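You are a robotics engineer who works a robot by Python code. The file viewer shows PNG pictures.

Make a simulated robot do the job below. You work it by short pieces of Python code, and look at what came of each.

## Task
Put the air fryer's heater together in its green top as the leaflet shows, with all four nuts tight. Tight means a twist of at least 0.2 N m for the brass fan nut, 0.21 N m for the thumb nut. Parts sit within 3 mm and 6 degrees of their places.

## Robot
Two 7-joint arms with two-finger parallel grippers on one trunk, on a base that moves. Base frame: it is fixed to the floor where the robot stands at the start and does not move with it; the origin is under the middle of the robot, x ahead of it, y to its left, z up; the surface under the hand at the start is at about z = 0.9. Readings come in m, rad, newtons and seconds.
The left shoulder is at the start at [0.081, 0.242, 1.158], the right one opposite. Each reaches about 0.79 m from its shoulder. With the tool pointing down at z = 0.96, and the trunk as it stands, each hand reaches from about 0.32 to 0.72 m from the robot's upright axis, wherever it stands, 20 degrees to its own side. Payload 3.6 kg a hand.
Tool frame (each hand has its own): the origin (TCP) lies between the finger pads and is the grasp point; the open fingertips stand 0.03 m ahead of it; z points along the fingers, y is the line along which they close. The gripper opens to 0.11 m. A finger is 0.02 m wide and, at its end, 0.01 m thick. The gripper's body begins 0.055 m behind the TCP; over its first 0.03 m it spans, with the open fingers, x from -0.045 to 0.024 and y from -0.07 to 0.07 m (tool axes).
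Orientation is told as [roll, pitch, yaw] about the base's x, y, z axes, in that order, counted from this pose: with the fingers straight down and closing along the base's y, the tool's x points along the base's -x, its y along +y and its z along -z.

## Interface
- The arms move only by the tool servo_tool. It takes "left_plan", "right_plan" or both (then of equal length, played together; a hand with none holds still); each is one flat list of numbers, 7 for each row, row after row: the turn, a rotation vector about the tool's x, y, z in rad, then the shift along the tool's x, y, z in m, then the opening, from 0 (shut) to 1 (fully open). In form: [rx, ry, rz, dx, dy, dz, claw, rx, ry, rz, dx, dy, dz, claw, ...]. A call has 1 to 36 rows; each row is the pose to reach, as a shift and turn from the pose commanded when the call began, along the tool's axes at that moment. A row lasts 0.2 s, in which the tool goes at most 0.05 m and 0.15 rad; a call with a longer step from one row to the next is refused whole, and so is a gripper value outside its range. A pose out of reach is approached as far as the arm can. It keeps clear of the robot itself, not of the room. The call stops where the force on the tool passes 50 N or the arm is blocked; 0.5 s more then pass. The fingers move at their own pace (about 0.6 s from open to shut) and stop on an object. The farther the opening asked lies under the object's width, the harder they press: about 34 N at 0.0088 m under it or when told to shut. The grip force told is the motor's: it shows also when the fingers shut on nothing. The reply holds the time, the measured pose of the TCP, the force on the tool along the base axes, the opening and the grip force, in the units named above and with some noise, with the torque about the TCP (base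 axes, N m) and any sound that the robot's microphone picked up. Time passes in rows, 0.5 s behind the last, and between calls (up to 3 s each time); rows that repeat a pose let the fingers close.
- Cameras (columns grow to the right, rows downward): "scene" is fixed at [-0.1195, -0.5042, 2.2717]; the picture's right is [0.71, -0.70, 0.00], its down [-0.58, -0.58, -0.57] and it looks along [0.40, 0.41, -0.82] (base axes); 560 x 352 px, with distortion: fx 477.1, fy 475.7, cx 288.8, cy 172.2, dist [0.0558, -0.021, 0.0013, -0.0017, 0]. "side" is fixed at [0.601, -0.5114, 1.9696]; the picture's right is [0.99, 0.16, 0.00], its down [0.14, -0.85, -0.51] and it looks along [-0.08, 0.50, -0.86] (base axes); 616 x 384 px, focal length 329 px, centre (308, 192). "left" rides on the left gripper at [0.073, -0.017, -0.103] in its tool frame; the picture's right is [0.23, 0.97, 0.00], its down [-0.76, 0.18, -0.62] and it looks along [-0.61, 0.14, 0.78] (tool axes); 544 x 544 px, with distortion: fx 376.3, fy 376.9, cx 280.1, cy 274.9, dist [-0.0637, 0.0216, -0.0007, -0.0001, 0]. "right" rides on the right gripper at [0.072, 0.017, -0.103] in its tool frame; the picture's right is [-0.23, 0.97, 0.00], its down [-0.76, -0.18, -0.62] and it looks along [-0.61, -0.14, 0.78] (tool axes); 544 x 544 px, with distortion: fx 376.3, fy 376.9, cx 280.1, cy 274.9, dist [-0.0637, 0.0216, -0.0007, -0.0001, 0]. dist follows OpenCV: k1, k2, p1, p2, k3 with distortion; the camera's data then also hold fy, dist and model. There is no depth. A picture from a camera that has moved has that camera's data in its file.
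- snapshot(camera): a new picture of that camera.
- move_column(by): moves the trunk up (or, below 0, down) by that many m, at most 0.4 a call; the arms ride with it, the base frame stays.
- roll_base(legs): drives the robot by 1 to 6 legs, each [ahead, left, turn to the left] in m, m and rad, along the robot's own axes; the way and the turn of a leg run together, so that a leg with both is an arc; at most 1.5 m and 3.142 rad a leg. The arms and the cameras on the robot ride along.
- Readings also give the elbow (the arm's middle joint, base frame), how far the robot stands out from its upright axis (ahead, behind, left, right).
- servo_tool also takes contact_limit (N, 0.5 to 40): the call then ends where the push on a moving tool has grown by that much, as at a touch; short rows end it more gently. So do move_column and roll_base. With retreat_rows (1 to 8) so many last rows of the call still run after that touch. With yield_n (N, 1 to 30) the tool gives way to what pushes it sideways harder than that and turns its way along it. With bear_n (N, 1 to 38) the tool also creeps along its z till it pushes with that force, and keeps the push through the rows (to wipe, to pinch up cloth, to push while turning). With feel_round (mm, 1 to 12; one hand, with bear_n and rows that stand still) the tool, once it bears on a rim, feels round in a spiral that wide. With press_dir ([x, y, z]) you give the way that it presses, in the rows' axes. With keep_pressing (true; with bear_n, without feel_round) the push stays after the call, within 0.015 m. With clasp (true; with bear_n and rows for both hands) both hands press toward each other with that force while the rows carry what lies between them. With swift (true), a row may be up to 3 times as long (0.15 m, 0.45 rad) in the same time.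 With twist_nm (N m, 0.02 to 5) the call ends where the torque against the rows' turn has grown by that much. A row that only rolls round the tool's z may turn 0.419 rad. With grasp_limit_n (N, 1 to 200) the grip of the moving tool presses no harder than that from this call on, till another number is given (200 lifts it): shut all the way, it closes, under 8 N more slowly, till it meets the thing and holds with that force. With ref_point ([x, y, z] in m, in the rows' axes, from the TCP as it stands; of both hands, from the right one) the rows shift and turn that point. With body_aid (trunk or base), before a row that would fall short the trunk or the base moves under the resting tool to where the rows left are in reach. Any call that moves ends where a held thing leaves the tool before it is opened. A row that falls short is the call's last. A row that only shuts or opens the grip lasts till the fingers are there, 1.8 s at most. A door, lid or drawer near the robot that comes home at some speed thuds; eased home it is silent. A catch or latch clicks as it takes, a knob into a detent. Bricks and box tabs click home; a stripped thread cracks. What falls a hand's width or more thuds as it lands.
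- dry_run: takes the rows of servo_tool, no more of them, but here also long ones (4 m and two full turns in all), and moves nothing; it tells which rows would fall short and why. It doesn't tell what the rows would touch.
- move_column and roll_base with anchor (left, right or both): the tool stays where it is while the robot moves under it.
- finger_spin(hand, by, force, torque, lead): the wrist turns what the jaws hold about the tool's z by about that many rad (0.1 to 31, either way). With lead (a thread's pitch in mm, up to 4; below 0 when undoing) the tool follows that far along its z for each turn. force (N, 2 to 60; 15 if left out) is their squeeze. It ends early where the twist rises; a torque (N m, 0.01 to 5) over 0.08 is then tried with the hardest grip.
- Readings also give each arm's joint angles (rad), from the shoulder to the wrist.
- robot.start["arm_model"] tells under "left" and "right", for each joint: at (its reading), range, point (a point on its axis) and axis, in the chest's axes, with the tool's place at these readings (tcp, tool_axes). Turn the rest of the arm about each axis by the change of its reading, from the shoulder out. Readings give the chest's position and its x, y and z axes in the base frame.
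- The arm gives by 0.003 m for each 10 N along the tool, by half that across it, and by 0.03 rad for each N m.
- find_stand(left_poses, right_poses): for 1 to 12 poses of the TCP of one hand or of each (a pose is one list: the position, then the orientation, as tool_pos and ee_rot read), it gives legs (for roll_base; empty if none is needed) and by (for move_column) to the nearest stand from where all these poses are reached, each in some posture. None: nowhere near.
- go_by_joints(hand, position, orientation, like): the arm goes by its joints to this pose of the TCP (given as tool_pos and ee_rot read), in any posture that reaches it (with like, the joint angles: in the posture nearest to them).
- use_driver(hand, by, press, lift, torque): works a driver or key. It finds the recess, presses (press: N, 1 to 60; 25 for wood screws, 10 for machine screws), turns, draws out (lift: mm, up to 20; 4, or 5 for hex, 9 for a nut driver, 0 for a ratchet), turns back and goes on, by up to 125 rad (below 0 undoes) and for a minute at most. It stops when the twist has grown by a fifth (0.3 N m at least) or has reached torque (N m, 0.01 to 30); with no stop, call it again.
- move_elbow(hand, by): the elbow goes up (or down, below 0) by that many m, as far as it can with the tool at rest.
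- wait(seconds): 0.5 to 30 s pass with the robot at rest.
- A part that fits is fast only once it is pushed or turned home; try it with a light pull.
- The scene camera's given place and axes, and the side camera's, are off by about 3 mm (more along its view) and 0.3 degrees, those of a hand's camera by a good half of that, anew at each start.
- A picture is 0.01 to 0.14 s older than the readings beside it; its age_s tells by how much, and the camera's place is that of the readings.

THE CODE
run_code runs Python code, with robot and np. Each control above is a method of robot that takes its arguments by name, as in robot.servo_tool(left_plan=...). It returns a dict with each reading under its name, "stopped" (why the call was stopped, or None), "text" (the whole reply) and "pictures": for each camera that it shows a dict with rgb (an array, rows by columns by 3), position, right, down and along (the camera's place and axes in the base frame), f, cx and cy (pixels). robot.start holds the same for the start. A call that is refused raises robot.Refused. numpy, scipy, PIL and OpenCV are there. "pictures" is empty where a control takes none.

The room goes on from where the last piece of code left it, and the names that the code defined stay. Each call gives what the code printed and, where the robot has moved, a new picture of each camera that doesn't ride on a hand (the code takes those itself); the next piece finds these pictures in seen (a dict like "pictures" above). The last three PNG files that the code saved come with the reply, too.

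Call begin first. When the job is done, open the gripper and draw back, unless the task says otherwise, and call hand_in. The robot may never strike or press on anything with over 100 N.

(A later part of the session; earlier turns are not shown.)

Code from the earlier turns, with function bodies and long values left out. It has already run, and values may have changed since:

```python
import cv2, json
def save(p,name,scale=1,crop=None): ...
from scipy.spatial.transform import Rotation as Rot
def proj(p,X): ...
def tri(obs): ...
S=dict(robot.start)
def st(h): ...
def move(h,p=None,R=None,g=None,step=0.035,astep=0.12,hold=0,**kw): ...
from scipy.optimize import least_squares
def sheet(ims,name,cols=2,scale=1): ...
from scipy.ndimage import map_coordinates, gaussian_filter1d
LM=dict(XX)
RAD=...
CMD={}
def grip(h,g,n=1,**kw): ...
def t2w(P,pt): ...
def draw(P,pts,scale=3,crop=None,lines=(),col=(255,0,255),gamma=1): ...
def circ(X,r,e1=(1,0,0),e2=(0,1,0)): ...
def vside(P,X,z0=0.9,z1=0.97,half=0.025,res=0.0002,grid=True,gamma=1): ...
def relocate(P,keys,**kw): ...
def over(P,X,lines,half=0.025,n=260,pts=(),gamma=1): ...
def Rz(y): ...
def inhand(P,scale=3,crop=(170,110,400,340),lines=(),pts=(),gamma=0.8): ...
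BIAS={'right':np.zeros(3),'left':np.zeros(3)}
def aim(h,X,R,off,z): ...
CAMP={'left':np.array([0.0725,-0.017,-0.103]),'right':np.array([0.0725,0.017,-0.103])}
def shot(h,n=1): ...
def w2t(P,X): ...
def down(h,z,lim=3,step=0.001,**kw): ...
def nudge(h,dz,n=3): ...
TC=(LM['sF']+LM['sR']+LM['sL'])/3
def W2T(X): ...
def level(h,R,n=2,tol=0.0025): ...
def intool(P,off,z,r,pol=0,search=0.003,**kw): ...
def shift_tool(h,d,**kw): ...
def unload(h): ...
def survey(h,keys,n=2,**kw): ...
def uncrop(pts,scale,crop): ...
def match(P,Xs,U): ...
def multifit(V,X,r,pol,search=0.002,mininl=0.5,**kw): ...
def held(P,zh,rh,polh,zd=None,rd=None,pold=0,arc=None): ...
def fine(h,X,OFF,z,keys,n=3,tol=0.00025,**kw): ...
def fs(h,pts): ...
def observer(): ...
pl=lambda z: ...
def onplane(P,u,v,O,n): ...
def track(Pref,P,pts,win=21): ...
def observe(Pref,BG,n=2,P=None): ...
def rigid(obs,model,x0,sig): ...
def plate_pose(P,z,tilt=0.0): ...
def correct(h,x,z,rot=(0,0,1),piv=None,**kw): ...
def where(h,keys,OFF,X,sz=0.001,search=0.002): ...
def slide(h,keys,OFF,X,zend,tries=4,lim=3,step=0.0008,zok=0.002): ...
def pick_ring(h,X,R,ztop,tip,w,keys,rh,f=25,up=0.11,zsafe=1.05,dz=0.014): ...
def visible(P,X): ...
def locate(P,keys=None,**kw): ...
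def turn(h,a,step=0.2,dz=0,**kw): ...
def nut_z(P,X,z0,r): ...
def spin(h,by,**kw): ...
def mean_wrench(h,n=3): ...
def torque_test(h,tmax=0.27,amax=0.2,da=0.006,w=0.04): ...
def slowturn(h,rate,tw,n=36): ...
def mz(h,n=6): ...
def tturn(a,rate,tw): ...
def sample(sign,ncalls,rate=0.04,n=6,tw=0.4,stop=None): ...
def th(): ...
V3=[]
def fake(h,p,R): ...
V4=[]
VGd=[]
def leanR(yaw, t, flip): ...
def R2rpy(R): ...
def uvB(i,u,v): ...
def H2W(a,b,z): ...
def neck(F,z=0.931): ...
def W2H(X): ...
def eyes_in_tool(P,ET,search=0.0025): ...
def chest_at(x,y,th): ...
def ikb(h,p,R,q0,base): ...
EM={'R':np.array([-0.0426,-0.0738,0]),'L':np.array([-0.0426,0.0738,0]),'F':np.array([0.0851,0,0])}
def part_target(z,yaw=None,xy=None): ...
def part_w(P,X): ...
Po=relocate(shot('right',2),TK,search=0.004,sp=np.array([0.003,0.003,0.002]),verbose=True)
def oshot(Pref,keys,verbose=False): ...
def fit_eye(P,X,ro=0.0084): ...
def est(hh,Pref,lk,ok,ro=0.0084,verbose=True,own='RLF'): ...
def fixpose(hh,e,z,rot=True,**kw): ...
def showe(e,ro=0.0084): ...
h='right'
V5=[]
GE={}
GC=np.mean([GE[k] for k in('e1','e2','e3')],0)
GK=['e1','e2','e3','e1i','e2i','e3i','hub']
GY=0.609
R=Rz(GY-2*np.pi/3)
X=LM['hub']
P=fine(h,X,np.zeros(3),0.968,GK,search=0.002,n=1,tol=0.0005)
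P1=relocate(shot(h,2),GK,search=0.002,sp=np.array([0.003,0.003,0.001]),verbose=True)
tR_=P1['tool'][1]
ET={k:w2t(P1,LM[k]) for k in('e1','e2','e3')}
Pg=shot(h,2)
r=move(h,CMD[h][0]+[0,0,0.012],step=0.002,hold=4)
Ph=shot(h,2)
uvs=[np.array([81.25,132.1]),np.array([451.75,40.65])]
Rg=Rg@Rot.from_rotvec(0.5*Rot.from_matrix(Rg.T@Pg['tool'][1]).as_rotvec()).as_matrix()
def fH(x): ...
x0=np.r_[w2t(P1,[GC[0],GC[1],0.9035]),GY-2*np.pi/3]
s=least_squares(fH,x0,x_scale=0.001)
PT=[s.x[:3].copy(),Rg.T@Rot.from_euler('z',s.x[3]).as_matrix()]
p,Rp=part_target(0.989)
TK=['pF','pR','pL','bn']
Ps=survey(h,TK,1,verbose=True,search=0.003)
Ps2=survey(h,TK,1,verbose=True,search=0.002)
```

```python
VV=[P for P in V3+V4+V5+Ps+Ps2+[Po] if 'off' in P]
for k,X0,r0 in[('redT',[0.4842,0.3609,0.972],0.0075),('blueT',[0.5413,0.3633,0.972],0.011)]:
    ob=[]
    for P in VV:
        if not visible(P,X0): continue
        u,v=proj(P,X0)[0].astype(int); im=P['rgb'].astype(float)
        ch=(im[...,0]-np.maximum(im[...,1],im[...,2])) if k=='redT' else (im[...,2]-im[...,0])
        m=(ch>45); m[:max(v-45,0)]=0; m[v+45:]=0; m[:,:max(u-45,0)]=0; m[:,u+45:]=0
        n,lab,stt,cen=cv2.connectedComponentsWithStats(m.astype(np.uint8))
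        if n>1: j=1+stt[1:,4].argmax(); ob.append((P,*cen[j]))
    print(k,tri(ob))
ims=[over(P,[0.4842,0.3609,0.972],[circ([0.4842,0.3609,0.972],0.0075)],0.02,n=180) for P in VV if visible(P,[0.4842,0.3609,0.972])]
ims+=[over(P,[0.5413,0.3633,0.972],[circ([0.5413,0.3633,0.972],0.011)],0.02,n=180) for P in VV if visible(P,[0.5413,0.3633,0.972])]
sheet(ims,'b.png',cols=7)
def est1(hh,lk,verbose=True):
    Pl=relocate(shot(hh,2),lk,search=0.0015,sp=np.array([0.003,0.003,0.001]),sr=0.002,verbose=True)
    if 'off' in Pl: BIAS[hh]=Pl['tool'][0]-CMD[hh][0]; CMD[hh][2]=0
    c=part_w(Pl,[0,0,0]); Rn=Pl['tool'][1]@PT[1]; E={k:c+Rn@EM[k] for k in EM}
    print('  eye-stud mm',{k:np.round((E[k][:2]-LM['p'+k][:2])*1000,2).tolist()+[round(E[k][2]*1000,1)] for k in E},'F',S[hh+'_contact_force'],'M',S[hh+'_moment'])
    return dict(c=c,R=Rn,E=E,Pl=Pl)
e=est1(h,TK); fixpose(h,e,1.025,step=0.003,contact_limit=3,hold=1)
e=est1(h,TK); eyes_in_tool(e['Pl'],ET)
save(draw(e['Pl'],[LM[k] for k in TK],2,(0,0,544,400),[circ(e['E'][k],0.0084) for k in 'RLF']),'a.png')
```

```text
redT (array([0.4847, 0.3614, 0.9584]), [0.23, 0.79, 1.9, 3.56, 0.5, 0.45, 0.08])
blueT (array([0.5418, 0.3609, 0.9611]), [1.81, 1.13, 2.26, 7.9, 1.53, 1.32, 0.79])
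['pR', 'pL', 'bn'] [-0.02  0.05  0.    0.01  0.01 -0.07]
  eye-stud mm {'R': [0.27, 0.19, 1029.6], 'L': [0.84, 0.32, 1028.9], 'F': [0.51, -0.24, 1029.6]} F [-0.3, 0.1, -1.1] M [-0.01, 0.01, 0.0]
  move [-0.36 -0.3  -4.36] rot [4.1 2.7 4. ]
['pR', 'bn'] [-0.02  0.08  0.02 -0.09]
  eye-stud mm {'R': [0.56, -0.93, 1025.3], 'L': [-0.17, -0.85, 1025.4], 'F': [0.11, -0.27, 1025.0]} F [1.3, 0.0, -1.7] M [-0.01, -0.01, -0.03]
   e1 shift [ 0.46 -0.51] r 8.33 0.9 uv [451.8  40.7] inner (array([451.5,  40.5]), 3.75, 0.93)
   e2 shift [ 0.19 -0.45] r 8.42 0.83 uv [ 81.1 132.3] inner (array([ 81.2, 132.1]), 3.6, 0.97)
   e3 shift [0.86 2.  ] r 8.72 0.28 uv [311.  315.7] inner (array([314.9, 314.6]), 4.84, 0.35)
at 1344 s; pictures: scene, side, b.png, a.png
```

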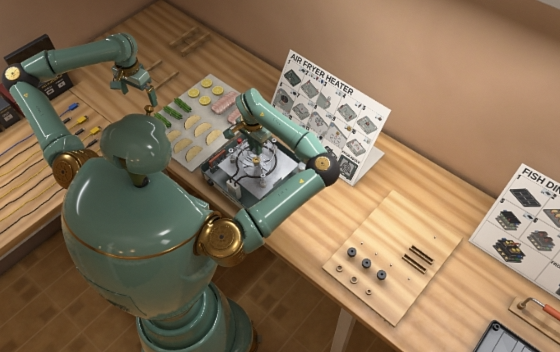

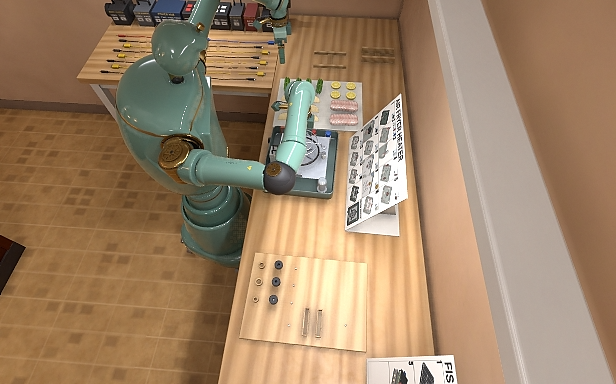

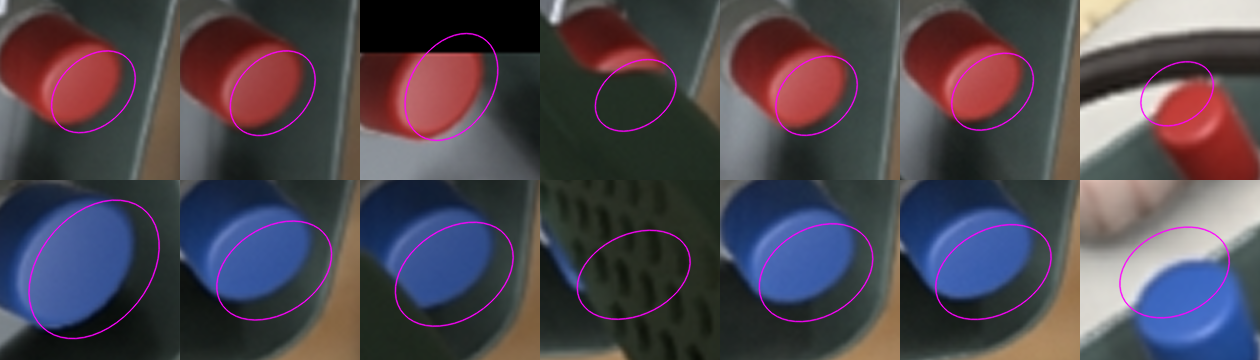

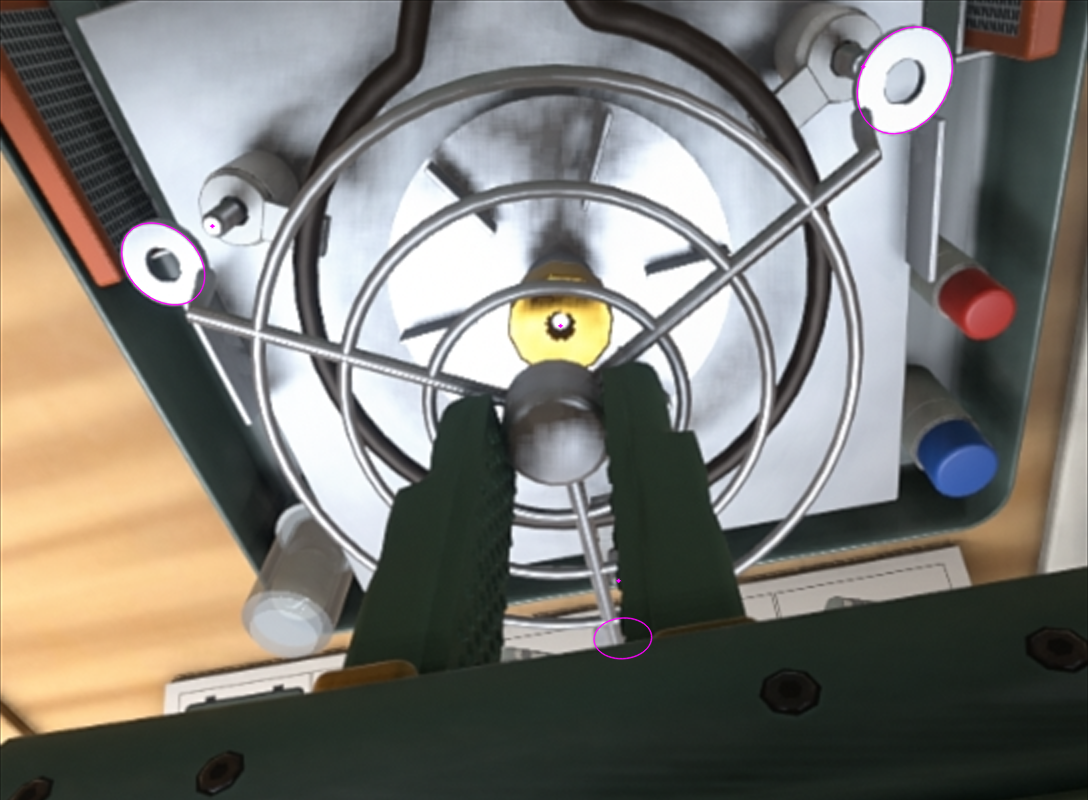

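```python
for k,X0,r0 in[('redT',[0.4842,0.3609,0.967],0.0072),('blueT',[0.5413,0.3633,0.967],0.010)]:
    try:
        Xk,rk=multifit([P for P in VV+[e['Pl']] if visible(P,X0)],X0,r0,0,0.0012,mininl=0.55); LM[k]=Xk; RAD[k]=(rk,0)
    except Exception as ex: print(k,ex)
TK2=TK+[k for k in('redT','blueT') if k in LM]
e=est1(h,TK2); fixpose(h,e,1.025,step=0.003,contact_limit=3,hold=1)
e=est1(h,TK2); fixpose(h,e,1.006,rot=False,step=0.002,contact_limit=2.5,hold=1)
e=est1(h,['redT','blueT','bn'])
def showe1(e,name='a.png'): sheet([over(e['Pl'],e['E'][k]-[0,0,0.005],[circ(e['E'][k],0.0084),circ(np.r_[LM['p'+k][:2],0.986],0.0084)],0.022,pts=[LM['p'+k]],n=400) for k in 'RLF'],name,cols=3)
showe1(e)
```

```text
[0.4846 0.3613 0.9665] r [7.22 7.21 7.19 7.26 7.32 7.24] [0.06, 0.16, 0.34, 0.18, 0.21, 0.13]
[0.5416 0.3633 0.9649] r [10.14 10.23 10.22 10.27 10.3  10.41 10.28] [0.09, 0.17, 0.11, 0.19, 0.14, 0.15, 0.12]
['pR', 'bn', 'redT', 'blueT'] [-0.03  0.08  0.04 -0.13 -0.05  0.05  0.06 -0.02]
  eye-stud mm {'R': [0.54, -0.94, 1025.2], 'L': [-0.11, -0.86, 1025.4], 'F': [0.13, -0.34, 1025.0]} F [1.3, 0.0, -1.7] M [-0.01, -0.01, -0.03]
  move [-0.25  0.74 -0.2 ] rot [-0.7 -2.1 -4.3]
['pR', 'pL', 'bn', 'redT', 'blueT'] [ 0.01 -0.03  0.01 -0.01 -0.03  0.02 -0.15  0.12  0.21 -0.12]
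  eye-stud mm {'R': [-0.32, 0.83, 1023.9], 'L': [0.35, 0.96, 1024.8], 'F': [-0.02, 0.31, 1024.9]} F [-0.3, -1.1, 0.0] M [0.03, 0.03, 0.03]
  move [  0.04  -0.7  -18.52] rot [0. 0. 0.]
['redT', 'blueT'] [-0.05 -0.    0.06 -0.  ]
  eye-stud mm {'R': [-1.21, 0.12, 1005.3], 'L': [-0.49, 0.26, 1006.2], 'F': [-0.88, -0.44, 1006.2]} F [0.2, -0.1, -1.2] M [-0.01, 0.02, 0.02]
at 1347 s; pictures: scene, side, a.png
```

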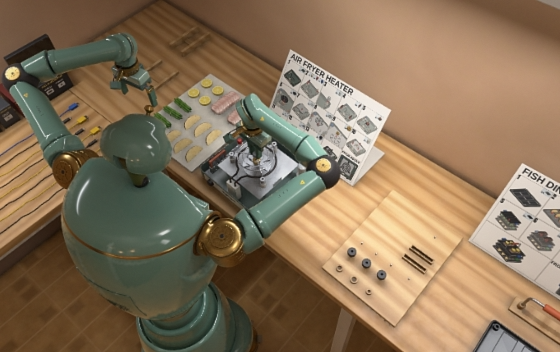

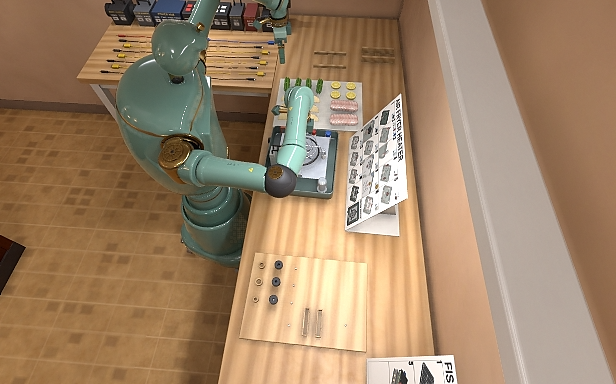

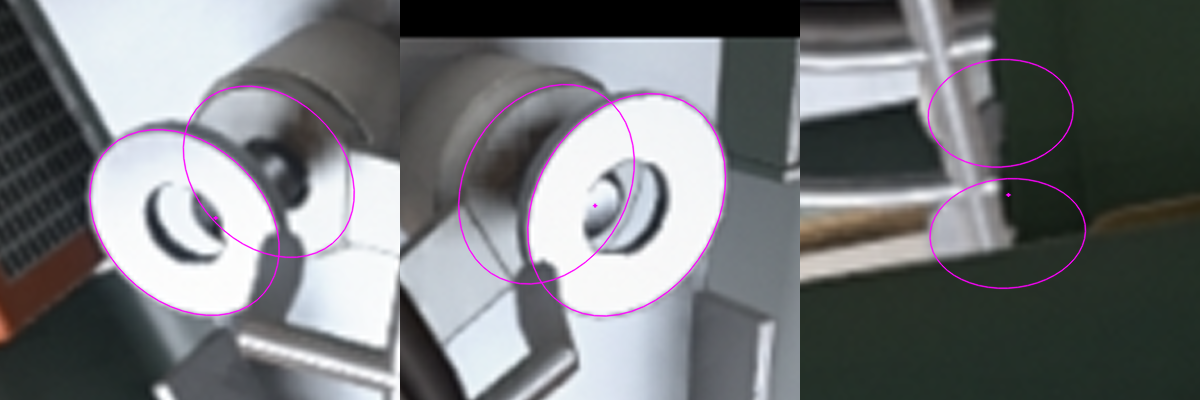

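```python
move(h,CMD[h][0]+[0.0007,0,-0.0012],hold=1); CMD[h][2]=0
e=est1(h,['redT','blueT','bn'])
err=max(np.linalg.norm(e['E'][k][:2]-LM['p'+k][:2]) for k in 'RLF'); print(err)
if err<0.0011:
    r=move(h,CMD[h][0]+[0,0,0.995-e['c'][2]],step=0.0008,contact_limit=2.5,hold=2); st(h)
    e=est1(h,['redT','blueT','pR','pL'])
showe1(e)
```

```text
['redT', 'blueT'] [-0.08 -0.01  0.1   0.02]
  eye-stud mm {'R': [0.22, -0.28, 1004.1], 'L': [0.9, -0.15, 1005.1], 'F': [0.52, -0.8, 1005.1]} F [-0.2, -0.5, -1.3] M [0.0, 0.0, -0.01]
0.0009572899254093633
right p [0.4565 0.2369 1.0466] rpy [ 0.005 -0.007  0.039] F [-0.1, 0.6, -0.3] M [-0.01, 0.0, -0.03] w 0.0205 gf 28.7 stop None
['redT', 'blueT', 'pR', 'pL'] [-0.04 -0.02  0.06  0.   -0.    0.01 -0.    0.01]
  eye-stud mm {'R': [0.13, 0.05, 994.2], 'L': [0.83, 0.19, 995.0], 'F': [0.44, -0.49, 995.0]} F [-0.1, 0.6, -0.3] M [-0.01, 0.0, -0.03]
at 1350 s; pictures: scene, side, a.png
```

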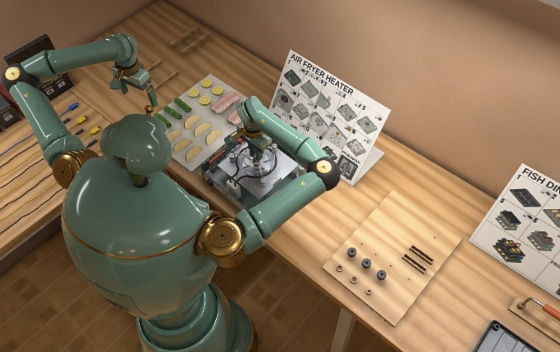

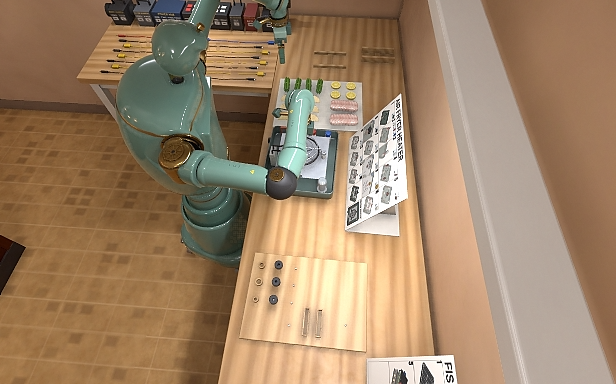

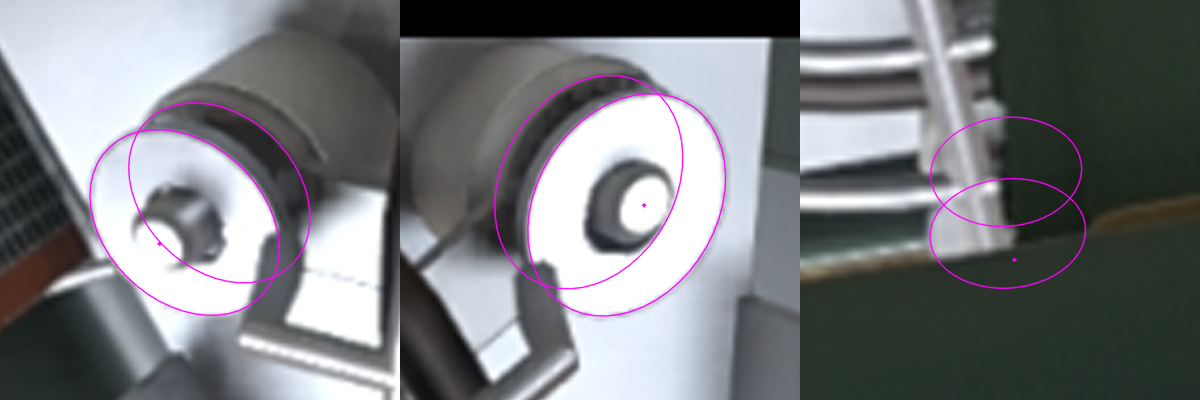

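```python
r=move(h,CMD[h][0]+[-0.0003,0,-0.008],step=0.0007,contact_limit=3,hold=2); st(h)
e=est1(h,['redT','blueT','pR','pL'])
for k in range(4):
    if S[h+'_contact_force'][2]>3: break
    nudge(h,-0.0007,4); CMD[h][2]=0
e=est1(h,['redT','blueT','pR','pL']); showe1(e)
```

```text
STOPPED: stopped in row 11 (right hand): the force on the tool changed by as much as was asked; the commanded pose now lies on the row's line, as far along as the tool got
right p [0.4546 0.2367 1.0411] rpy [ 0.005 -0.007  0.039] F [0.8, 0.4, 0.8] M [0.02, -0.01, -0.02] w 0.0205 gf 29.1 stop stopped in row 11 (right hand): the force on the tool changed by as much as was asked; the commanded pose now lies on the row's line, as far along as the tool got
['redT', 'blueT', 'pR', 'pL'] [-0.1   0.05  0.13 -0.08 -0.01 -0.01  0.    0.01]
  eye-stud mm {'R': [-0.27, 0.16, 989.3], 'L': [0.49, 0.3, 990.1], 'F': [0.08, -0.43, 990.1]} F [0.8, 0.4, 0.8] M [0.02, -0.01, -0.02]
nudge -0.0007 z 1.0399 F [0.1, 0.2, -0.5] M [-0.04, -0.02, 0.0] w 0.0205
nudge -0.0007 z 1.0399 F [0.9, 1.3, 0.7] M [-0.05, 0.0, 0.01] w 0.0205
nudge -0.0007 z 1.0399 F [-0.4, -0.8, 3.9] M [-0.04, -0.04, -0.02] w 0.0205
['redT', 'blueT', 'pR', 'pL'] [-0.13  0.07  0.17 -0.08 -0.01 -0.01  0.    0.01]
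  eye-stud mm {'R': [-0.43, -0.19, 989.2], 'L': [0.28, -0.06, 989.8], 'F': [-0.11, -0.75, 990.0]} F [-0.4, -0.8, 3.9] M [-0.04, -0.04, -0.02]
at 1356 s; pictures: scene, side, a.png
```

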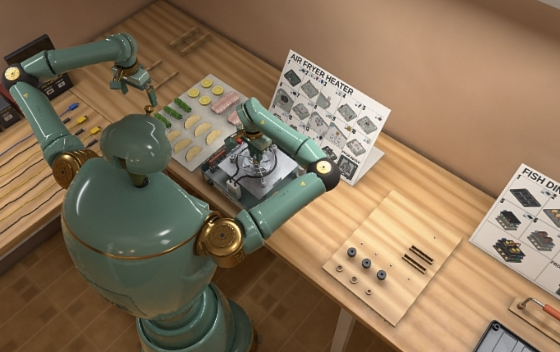

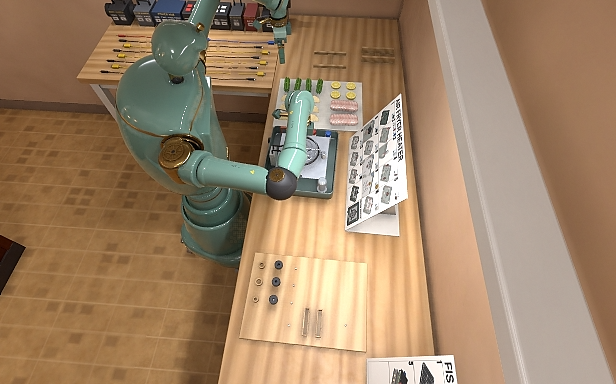

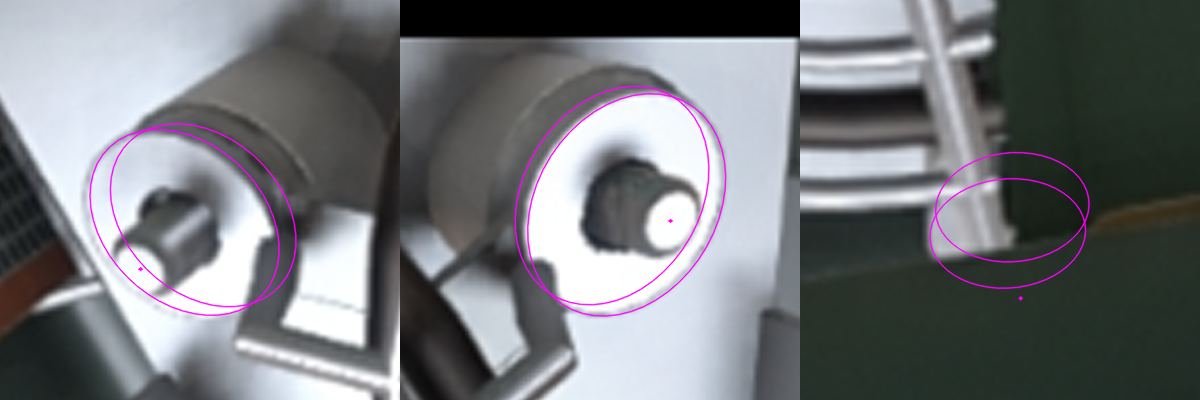

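```python
unload(h); grip(h,0.032/0.11,3); r=move(h,CMD[h][0]+[0,0,0.02],step=0.004,contact_limit=4); move(h,CMD[h][0]+[0,0,0.04])
V6=[]; TK2=['pF','pR','pL','redT','blueT']
for p,Rv in [((0.44,0.23,1.11),Rz(0.2)),((0.47,0.22,1.11),Rz(-0.7)),((0.46,0.23,1.11),Rz(-1.5)),((0.46,0.27,1.11),Rz(-2.2))]:
    move(h,p,Rv,g=1.0,hold=1)
    P=relocate(shot(h,2),TK2,search=0.0015,sp=np.array([0.003,0.003,0.0006]),verbose=True); V6.append(P)
sheet([draw(P,[],1.4,(0,0,544,380)) for P in V6],'a.png',cols=2)
ims=[]
for P in V6:
    for k in 'FRL':
        X=LM['p'+k]
        if visible(P,X): ims.append(over(P,[X[0],X[1],0.987],[circ([X[0],X[1],0.9893],0.0084)],0.02,n=260,pts=[X]))
sheet(ims,'b.png',cols=5)
```

```text
unloaded [-1.5, 0.4, 0.9] 1.0418
['pF', 'pR', 'pL'] [ 0.09 -0.25 -0.05  0.02 -0.02  0.1 ]
['pF', 'pR'] [-0.08 -0.09  0.08  0.06]
['pF', 'pR'] [-0.15 -0.07  0.2   0.05]
['pF', 'pR', 'pL'] [-0.01 -0.03 -0.1  -0.15  0.09  0.12]
at 1367 s; pictures: scene, side, a.png, b.png
```

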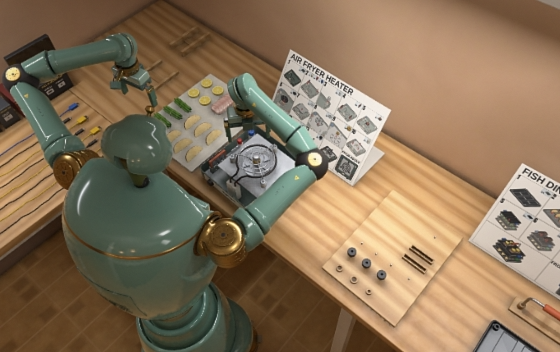

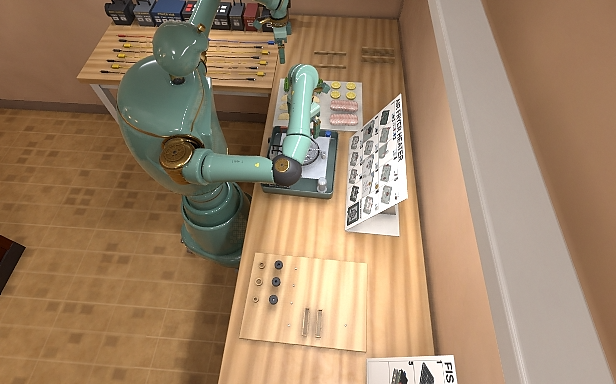

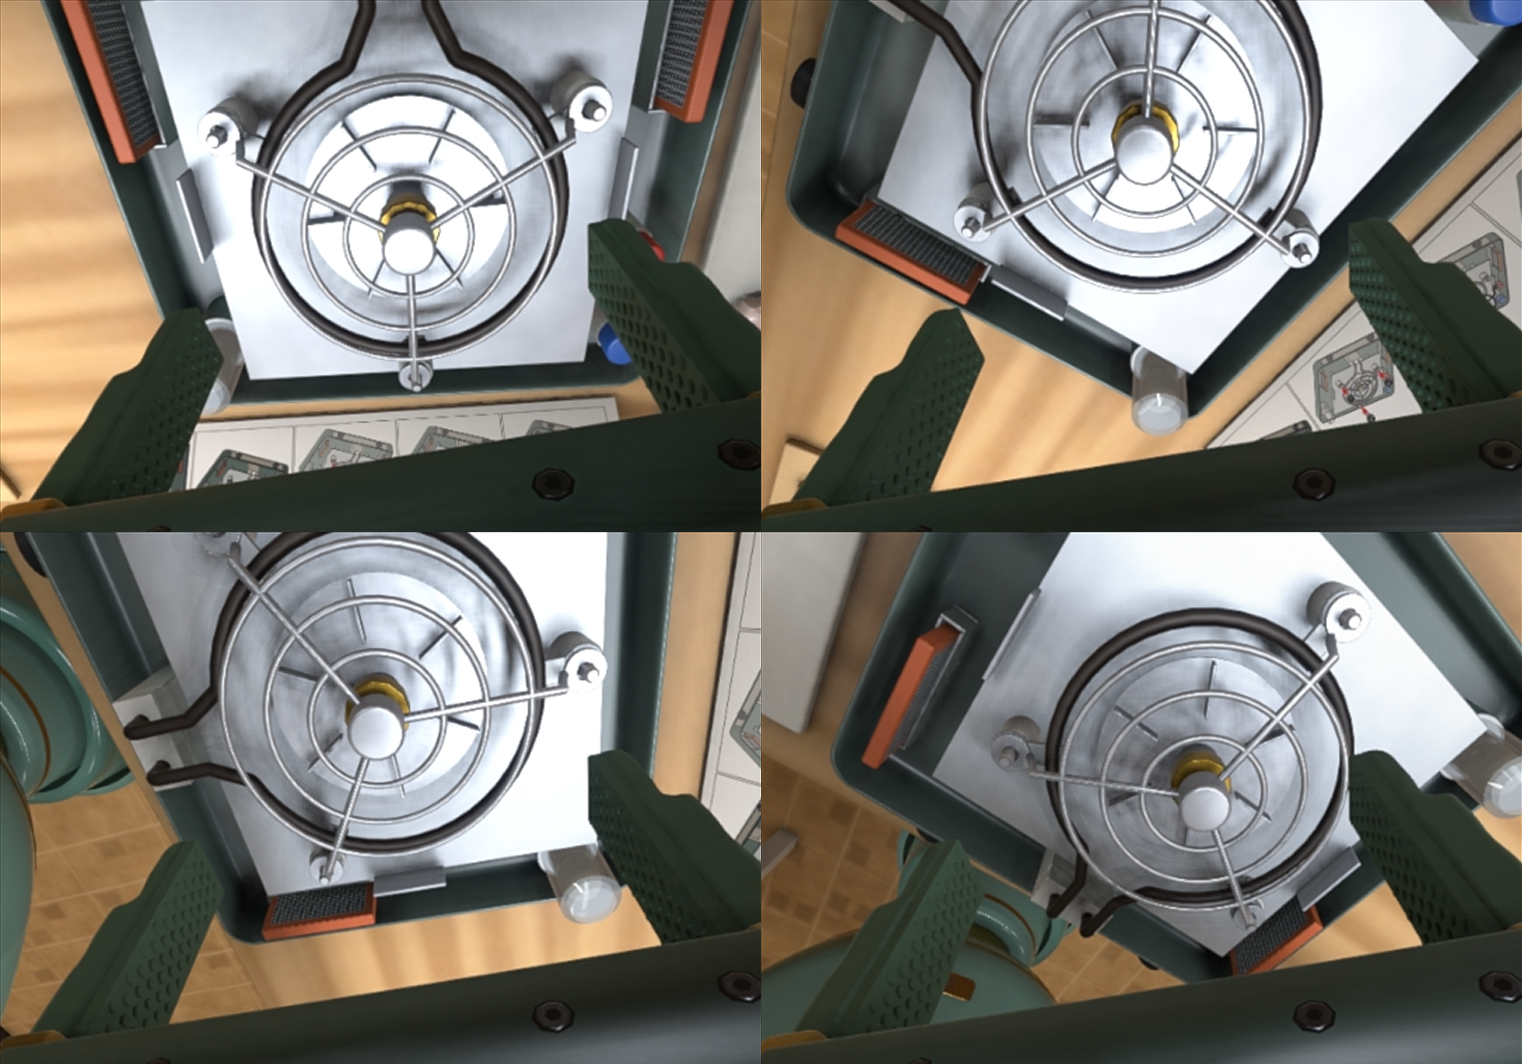

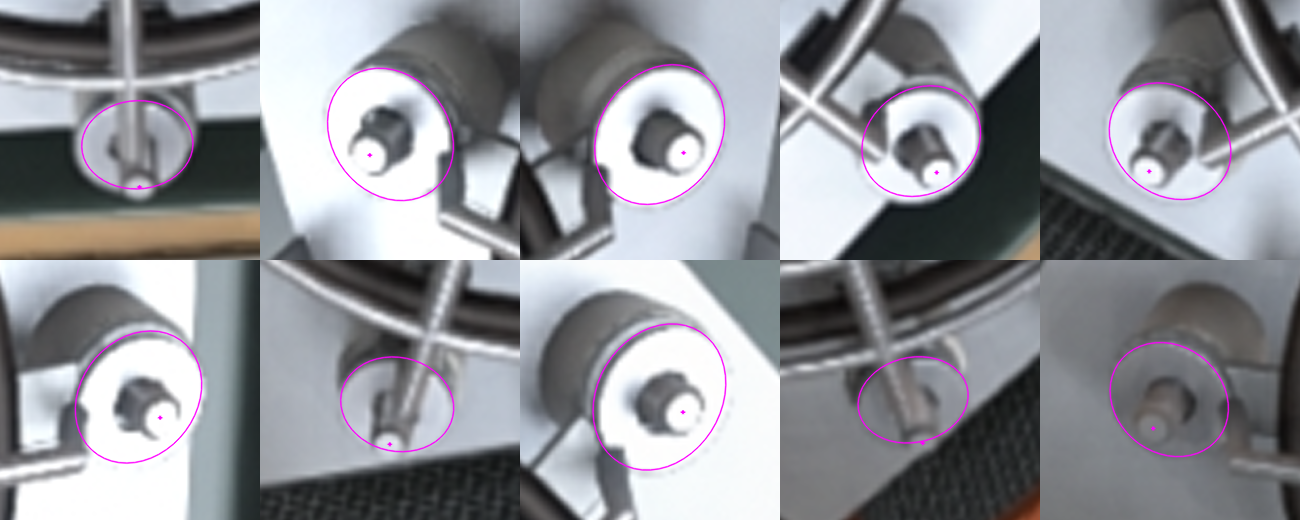

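```python
try:
    Xk,rk=multifit(V6,[TC[0],TC[1],1.018],0.0098,0,0.0015,mininl=0.4); LM['hubT']=Xk; RAD['hubT']=(rk,0)
except Exception as ex: print(ex)
def poly(X,r,a0,n=10):
    t=a0+np.pi/n+np.arange(n+1)*2*np.pi/n; return np.array(X)+r/np.cos(np.pi/n)*np.stack([np.cos(t),np.sin(t),0*t],1)
def flats(P,X,r0=0.013,n=10,arc=None):
    """fit a regular n-gon to the rim of a dark knob"""
    X=np.array(X,float); img=P['rgb'].astype(float).mean(2); th=np.linspace(0,2*np.pi,180,endpoint=False); rr=np.arange(r0-0.002,r0+0.0025,0.00005)
    pts=X+rr[None,:,None]*np.stack([np.cos(th),np.sin(th),0*th],1)[:,None,:]; uv=proj(P,pts.reshape(-1,3))
    v=map_coordinates(img,[uv[:,1],uv[:,0]],order=3,mode='nearest').reshape(len(th),-1); g=np.abs(gaussian_filter1d(v,4,axis=1,order=1)); g[:,:6]=0; g[:,-6:]=0
    d=P['position']-X; far=np.cos(th-np.arctan2(d[1],d[0]))<0.1
    r=rr[g.argmax(1)]; q=np.stack([r*np.cos(th),r*np.sin(th)],1)[far]
    def f(a):
        w=q-a[:2]; t=np.arctan2(w[:,1],w[:,0])-a[3]; t=(t+np.pi/n)%(2*np.pi/n)-np.pi/n
        return np.r_[np.linalg.norm(w,axis=1)*np.cos(t)-a[2],a[:2]*0.5]
    best=min((least_squares(f,[0,0,r0,a],loss='cauchy',f_scale=0.0001,x_scale=[.001,.001,.001,.1]) for a in np.arange(0,2*np.pi/n,0.1)),key=lambda s:s.cost)
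    return best.x[3]%(2*np.pi/n),best.x[2],float((np.abs(best.fun)<0.00015).mean())
BK=['n1','n2','n3']; X=LM['n1']; R=Rz(-1.198)
move(h,[0.46,0.1,1.12],Rz(-1.5),g=0.04/0.11); move(h,[X[0],X[1],1.04],R); BIAS[h]=np.zeros(3)
Ps=survey(h,BK,1,verbose=True,search=0.003)
move(h,aim(h,X,R,[0,0,0],1.0),R,step=0.015); Ps=survey(h,BK,1,verbose=True,search=0.002); P=Ps[0]
fl=flats(P,X); print(fl)
sheet([over(P,X,[poly(X,fl[1],fl[0])],0.025,n=450,gamma=0.6),cv2.resize(vside(P,X,0.9,0.96,0.03,gamma=0.6),(450,450)),cv2.resize(vside(P,LM['n2'],0.9,0.96,0.03,gamma=0.6),(450,450))],'a.png',cols=3)
save(draw(P,[],2,(0,0,544,400)),'b.png')
```

```text
[0.4545 0.237  1.0183] r [9.58 9.84 9.61 9.68] [0.22, 0.53, 0.16, 0.29]
['n1', 'n2', 'n3'] [ 0.01 -0.08 -0.03  0.12  0.03 -0.01]
true-cmd [[1.67, -0.04, 0.81]]
['n1', 'n2'] [-0.02 -0.03  0.03  0.04]
true-cmd [[1.61, -0.76, 1.01]]
(0.3720969806167472, 0.013369146695216987, 0.9897959183673469)
at 1372 s; pictures: scene, side, a.png, b.png
```

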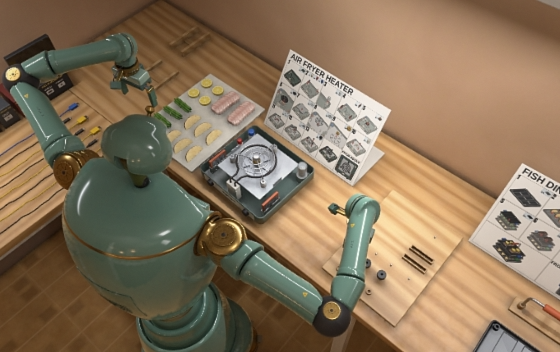

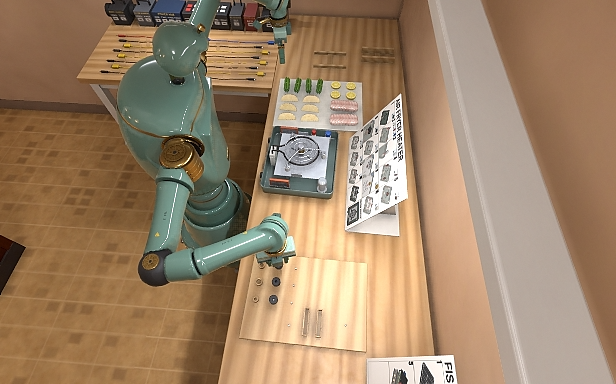

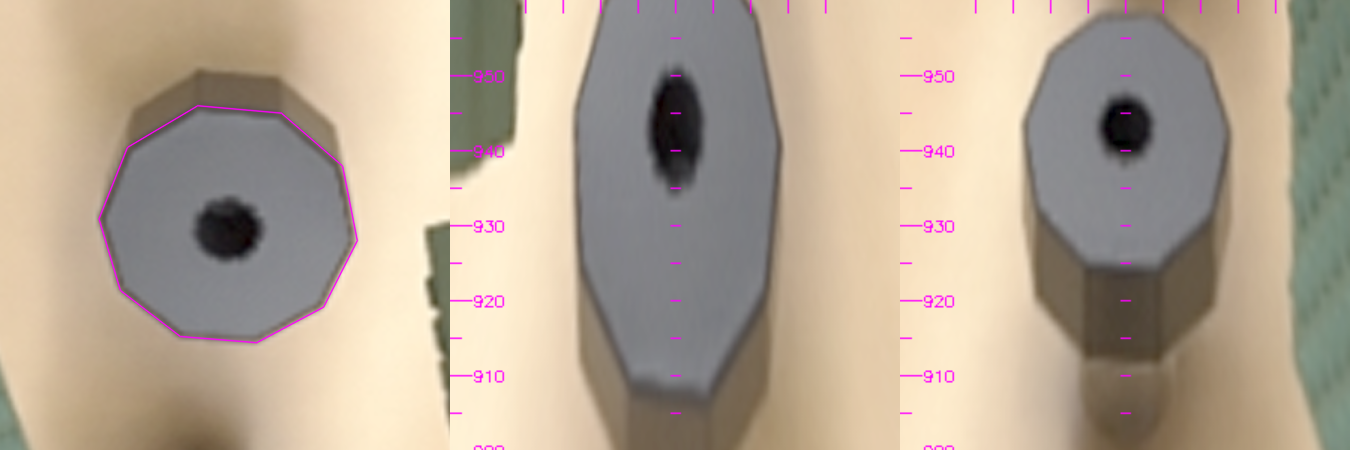

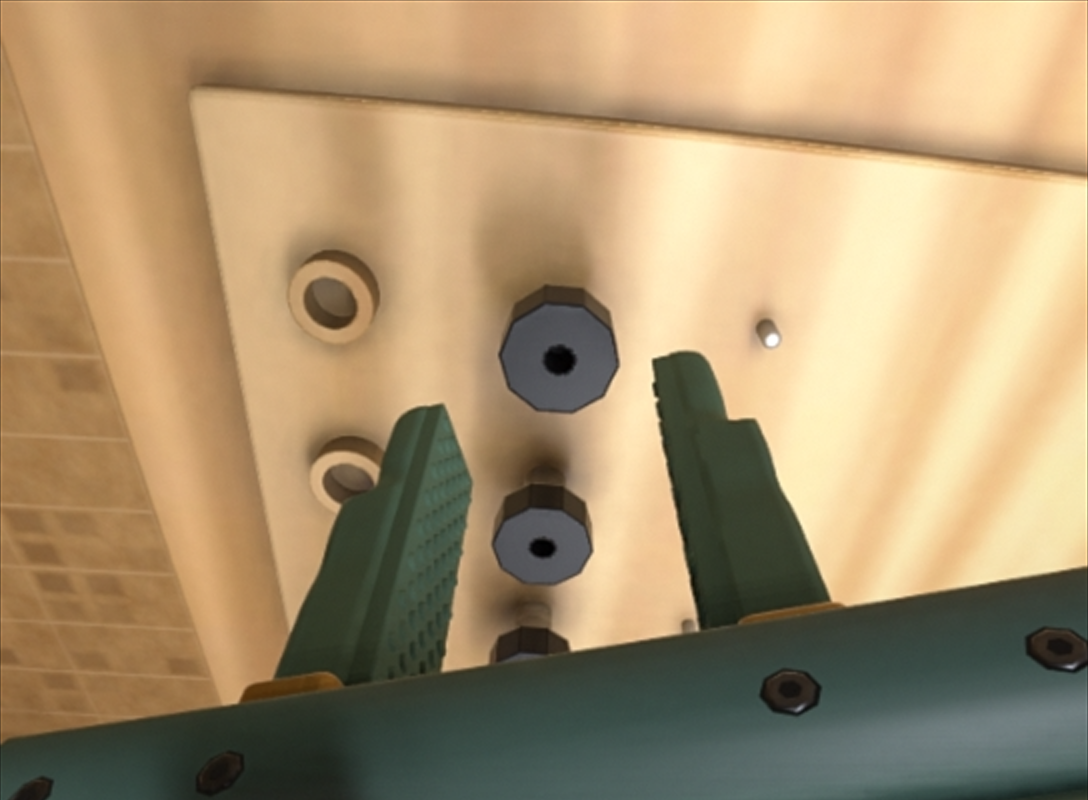

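```python
def pick_nut(key,R,tip=0.9337):
    X=LM[key]; zt=tip+0.03
    move(h,aim(h,X,R,[0,0,0],0.985),R,g=0.036/0.11,step=0.01); level(h,R)
    survey(h,BK,1,search=0.002,sz=0.0004)
    r=move(h,aim(h,X,R,[0,0,0],zt),R,step=0.003,contact_limit=4)
    if r['stopped']: raise Exception('touch')
    for k in range(3):
        P1=shot(h,2); zr=0.5*(P1['read'][0][2]+P1['camtool'][2])
        c=intool(P1,(0,0),zt-0.943,0.0035,1,0.002); print('down',np.round(c['t']*1000,2),c['inl'],'z read',round(zr,4))
        if np.linalg.norm(c['t'][:2])<0.0005 or k==2: break
        shift_tool(h,[c['t'][0]*0.8,c['t'][1]*0.8,0],hold=1); CMD[h][2]=0
    grip(h,0,1,grasp_limit_n=8); grip(h,0,1,grasp_limit_n=20); st(h); Pg=shot(h,2)
    r=move(h,CMD[h][0]+[0,0,0.02],step=0.005,contact_limit=6); st(h)
    if r['stopped']: raise Exception('stuck')
    move(h,CMD[h][0]+[0,0,0.06]); Ph=shot(h,3)
    c=intool(Ph,(0,0),zt-0.943,0.0035,1,0.002); t=c['t']
    # the knob is centred between the fingers: slide along the camera ray to y=0
    cam=CAMP[h]; t0=cam+(t-cam)*(0-cam[1])/(t[1]-cam[1]); print('held',np.round(t*1000,2),c['inl'],'at y=0',np.round(t0*1000,2))
    return P1,Pg,Ph,t
P1,Pg,Ph,OFF=pick_nut('n1',R)
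sheet([inhand(Q,lines=[circ(t2w(Q,OFF),0.0035),circ(t2w(Q,OFF+[0,0,0.032]),0.00625)],gamma=0.6) for Q in(P1,Pg,Ph)],'a.png',cols=3,scale=0.7)
BK=['n2','n3']; TK3=['pF','pR','pL','redT','blueT','hubT']
for k in ['pR','pL','pF']:
    for yaw in (0.3,0,-0.5,-1,-1.5,-2):
        P=fake(h,[*LM[k][:2],1.055],Rz(yaw)); print(k,yaw,[j for j in TK3 if j!=k and visible(P,LM[j])])
```

```text
rpy [0.0, -0.003, -1.2]
true-cmd [[2.03, -0.27, 1.22]]
down [ 0.27 -0.37 20.7 ] 0.8194444444444444 z read 0.9633
right p [ 0.4547 -0.1887  0.9643] rpy [-0.001 -0.002 -1.199] F [-0.4, 0.3, -0.4] M [-0.03, 0.0, 0.01] w 0.0266 gf 19.2 stop None
right p [ 0.4551 -0.1887  0.983 ] rpy [-0.001 -0.002 -1.199] F [0.5, 0.7, -0.4] M [0.0, 0.01, -0.03] w 0.0266 gf 19.5 stop None
held [-0.53  0.07 20.7 ] 0.875 at y=0 [-0.83  0.   21.21]
pR 0.3 ['hubT']
pR 0 ['hubT']
pR -0.5 ['hubT']
pR -1 ['hubT']
pR -1.5 []
pR -2 []
pL 0.3 ['redT', 'hubT']
pL 0 ['pR', 'redT', 'hubT']
pL -0.5 ['pR', 'redT', 'blueT']
pL -1 ['redT']
pL -1.5 ['pF', 'redT']
pL -2 ['hubT']
pF 0.3 ['blueT']
pF 0 ['blueT']
pF -0.5 ['hubT']
pF -1 ['pR', 'hubT']
pF -1.5 ['pR', 'hubT']
pF -2 ['redT', 'hubT']
at 1380 s; pictures: scene, side, a.png
```

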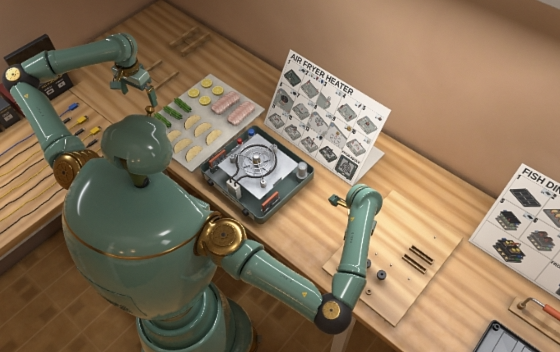

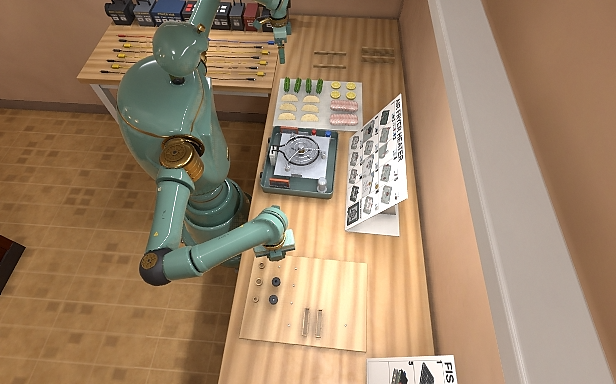

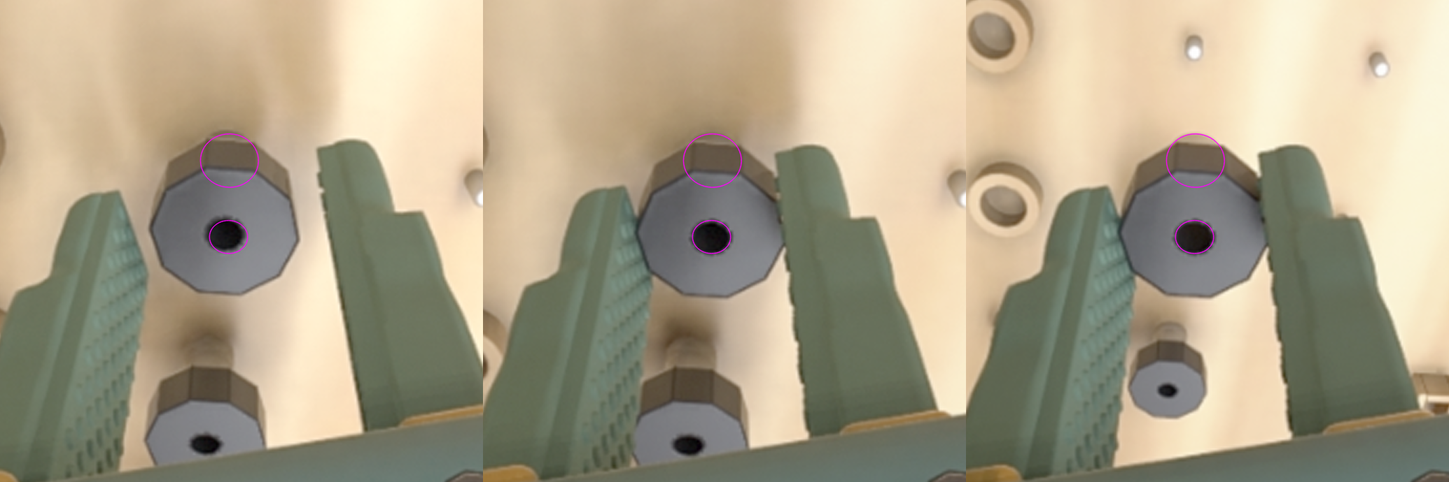

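```python
def nut_over(k,yaw,OFF,keys):
    X=LM[k]; R=Rz(yaw); OB=OFF+[0,0,0.032]; z0=0.9995+OB[2]
    move(h,[*CMD[h][0][:2],1.12]); BIAS[h]=np.zeros(3); move(h,[0.45,0.12,1.12],Rz(min(yaw,-0.6)))
    move(h,aim(h,X,R,OB,1.12),R); move(h,aim(h,X,R,OB,z0+0.035),R,step=0.015); level(h,R)
    Pa=fine(h,X,OB,z0+0.03,keys,search=0.002,verbose=True,tol=0.0005,n=2)
    move(h,CMD[h][0]+[0,0,-0.027],step=0.005,contact_limit=3)
    Pb=fine(h,X,OB,z0+0.003,[j for j in keys if j!=k],search=0.0015,verbose=True,tol=0.0004,n=3)
    print(S[h+'_joint angles'],S[h+'_ee_rot'])
    return Pa,Pb
k='pL'; X=LM[k]; OB=OFF+[0,0,0.032]
Pa,Pb=nut_over(k,0.0,OFF,TK3)
sheet([draw(P,[LM[j] for j in TK3],1.5,(0,0,544,400),[circ(t2w(P,OFF),0.0035)]) for P in(Pa,Pb)],'a.png')
```

```text
rpy [0.001, 0.004, -0.001]
['pL'] [-0. -0.]
err mm [ 2.57  1.18 -4.56]
['pL', 'redT'] [-0.02  0.21  0.03 -0.43]
err mm [ 0.17 -0.57  1.13]
['pR', 'pL', 'redT'] [ 0.   -0.11 -0.14  0.36  0.21 -0.26]
err mm [-0.51  0.49  0.5 ]
['pR', 'redT'] [ 0.01  0.06 -0.01 -0.07]
err mm [-1.02 -0.12  0.94]
['pR', 'redT'] [-0.01  0.06  0.01 -0.07]
err mm [ 0.2   0.16 -0.14]
[1.682, 0.265, -1.344, 1.794, -2.354, 2.241, -2.119] [0.0, 0.004, -0.001]
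at 1391 s; pictures: scene, side, a.png
```

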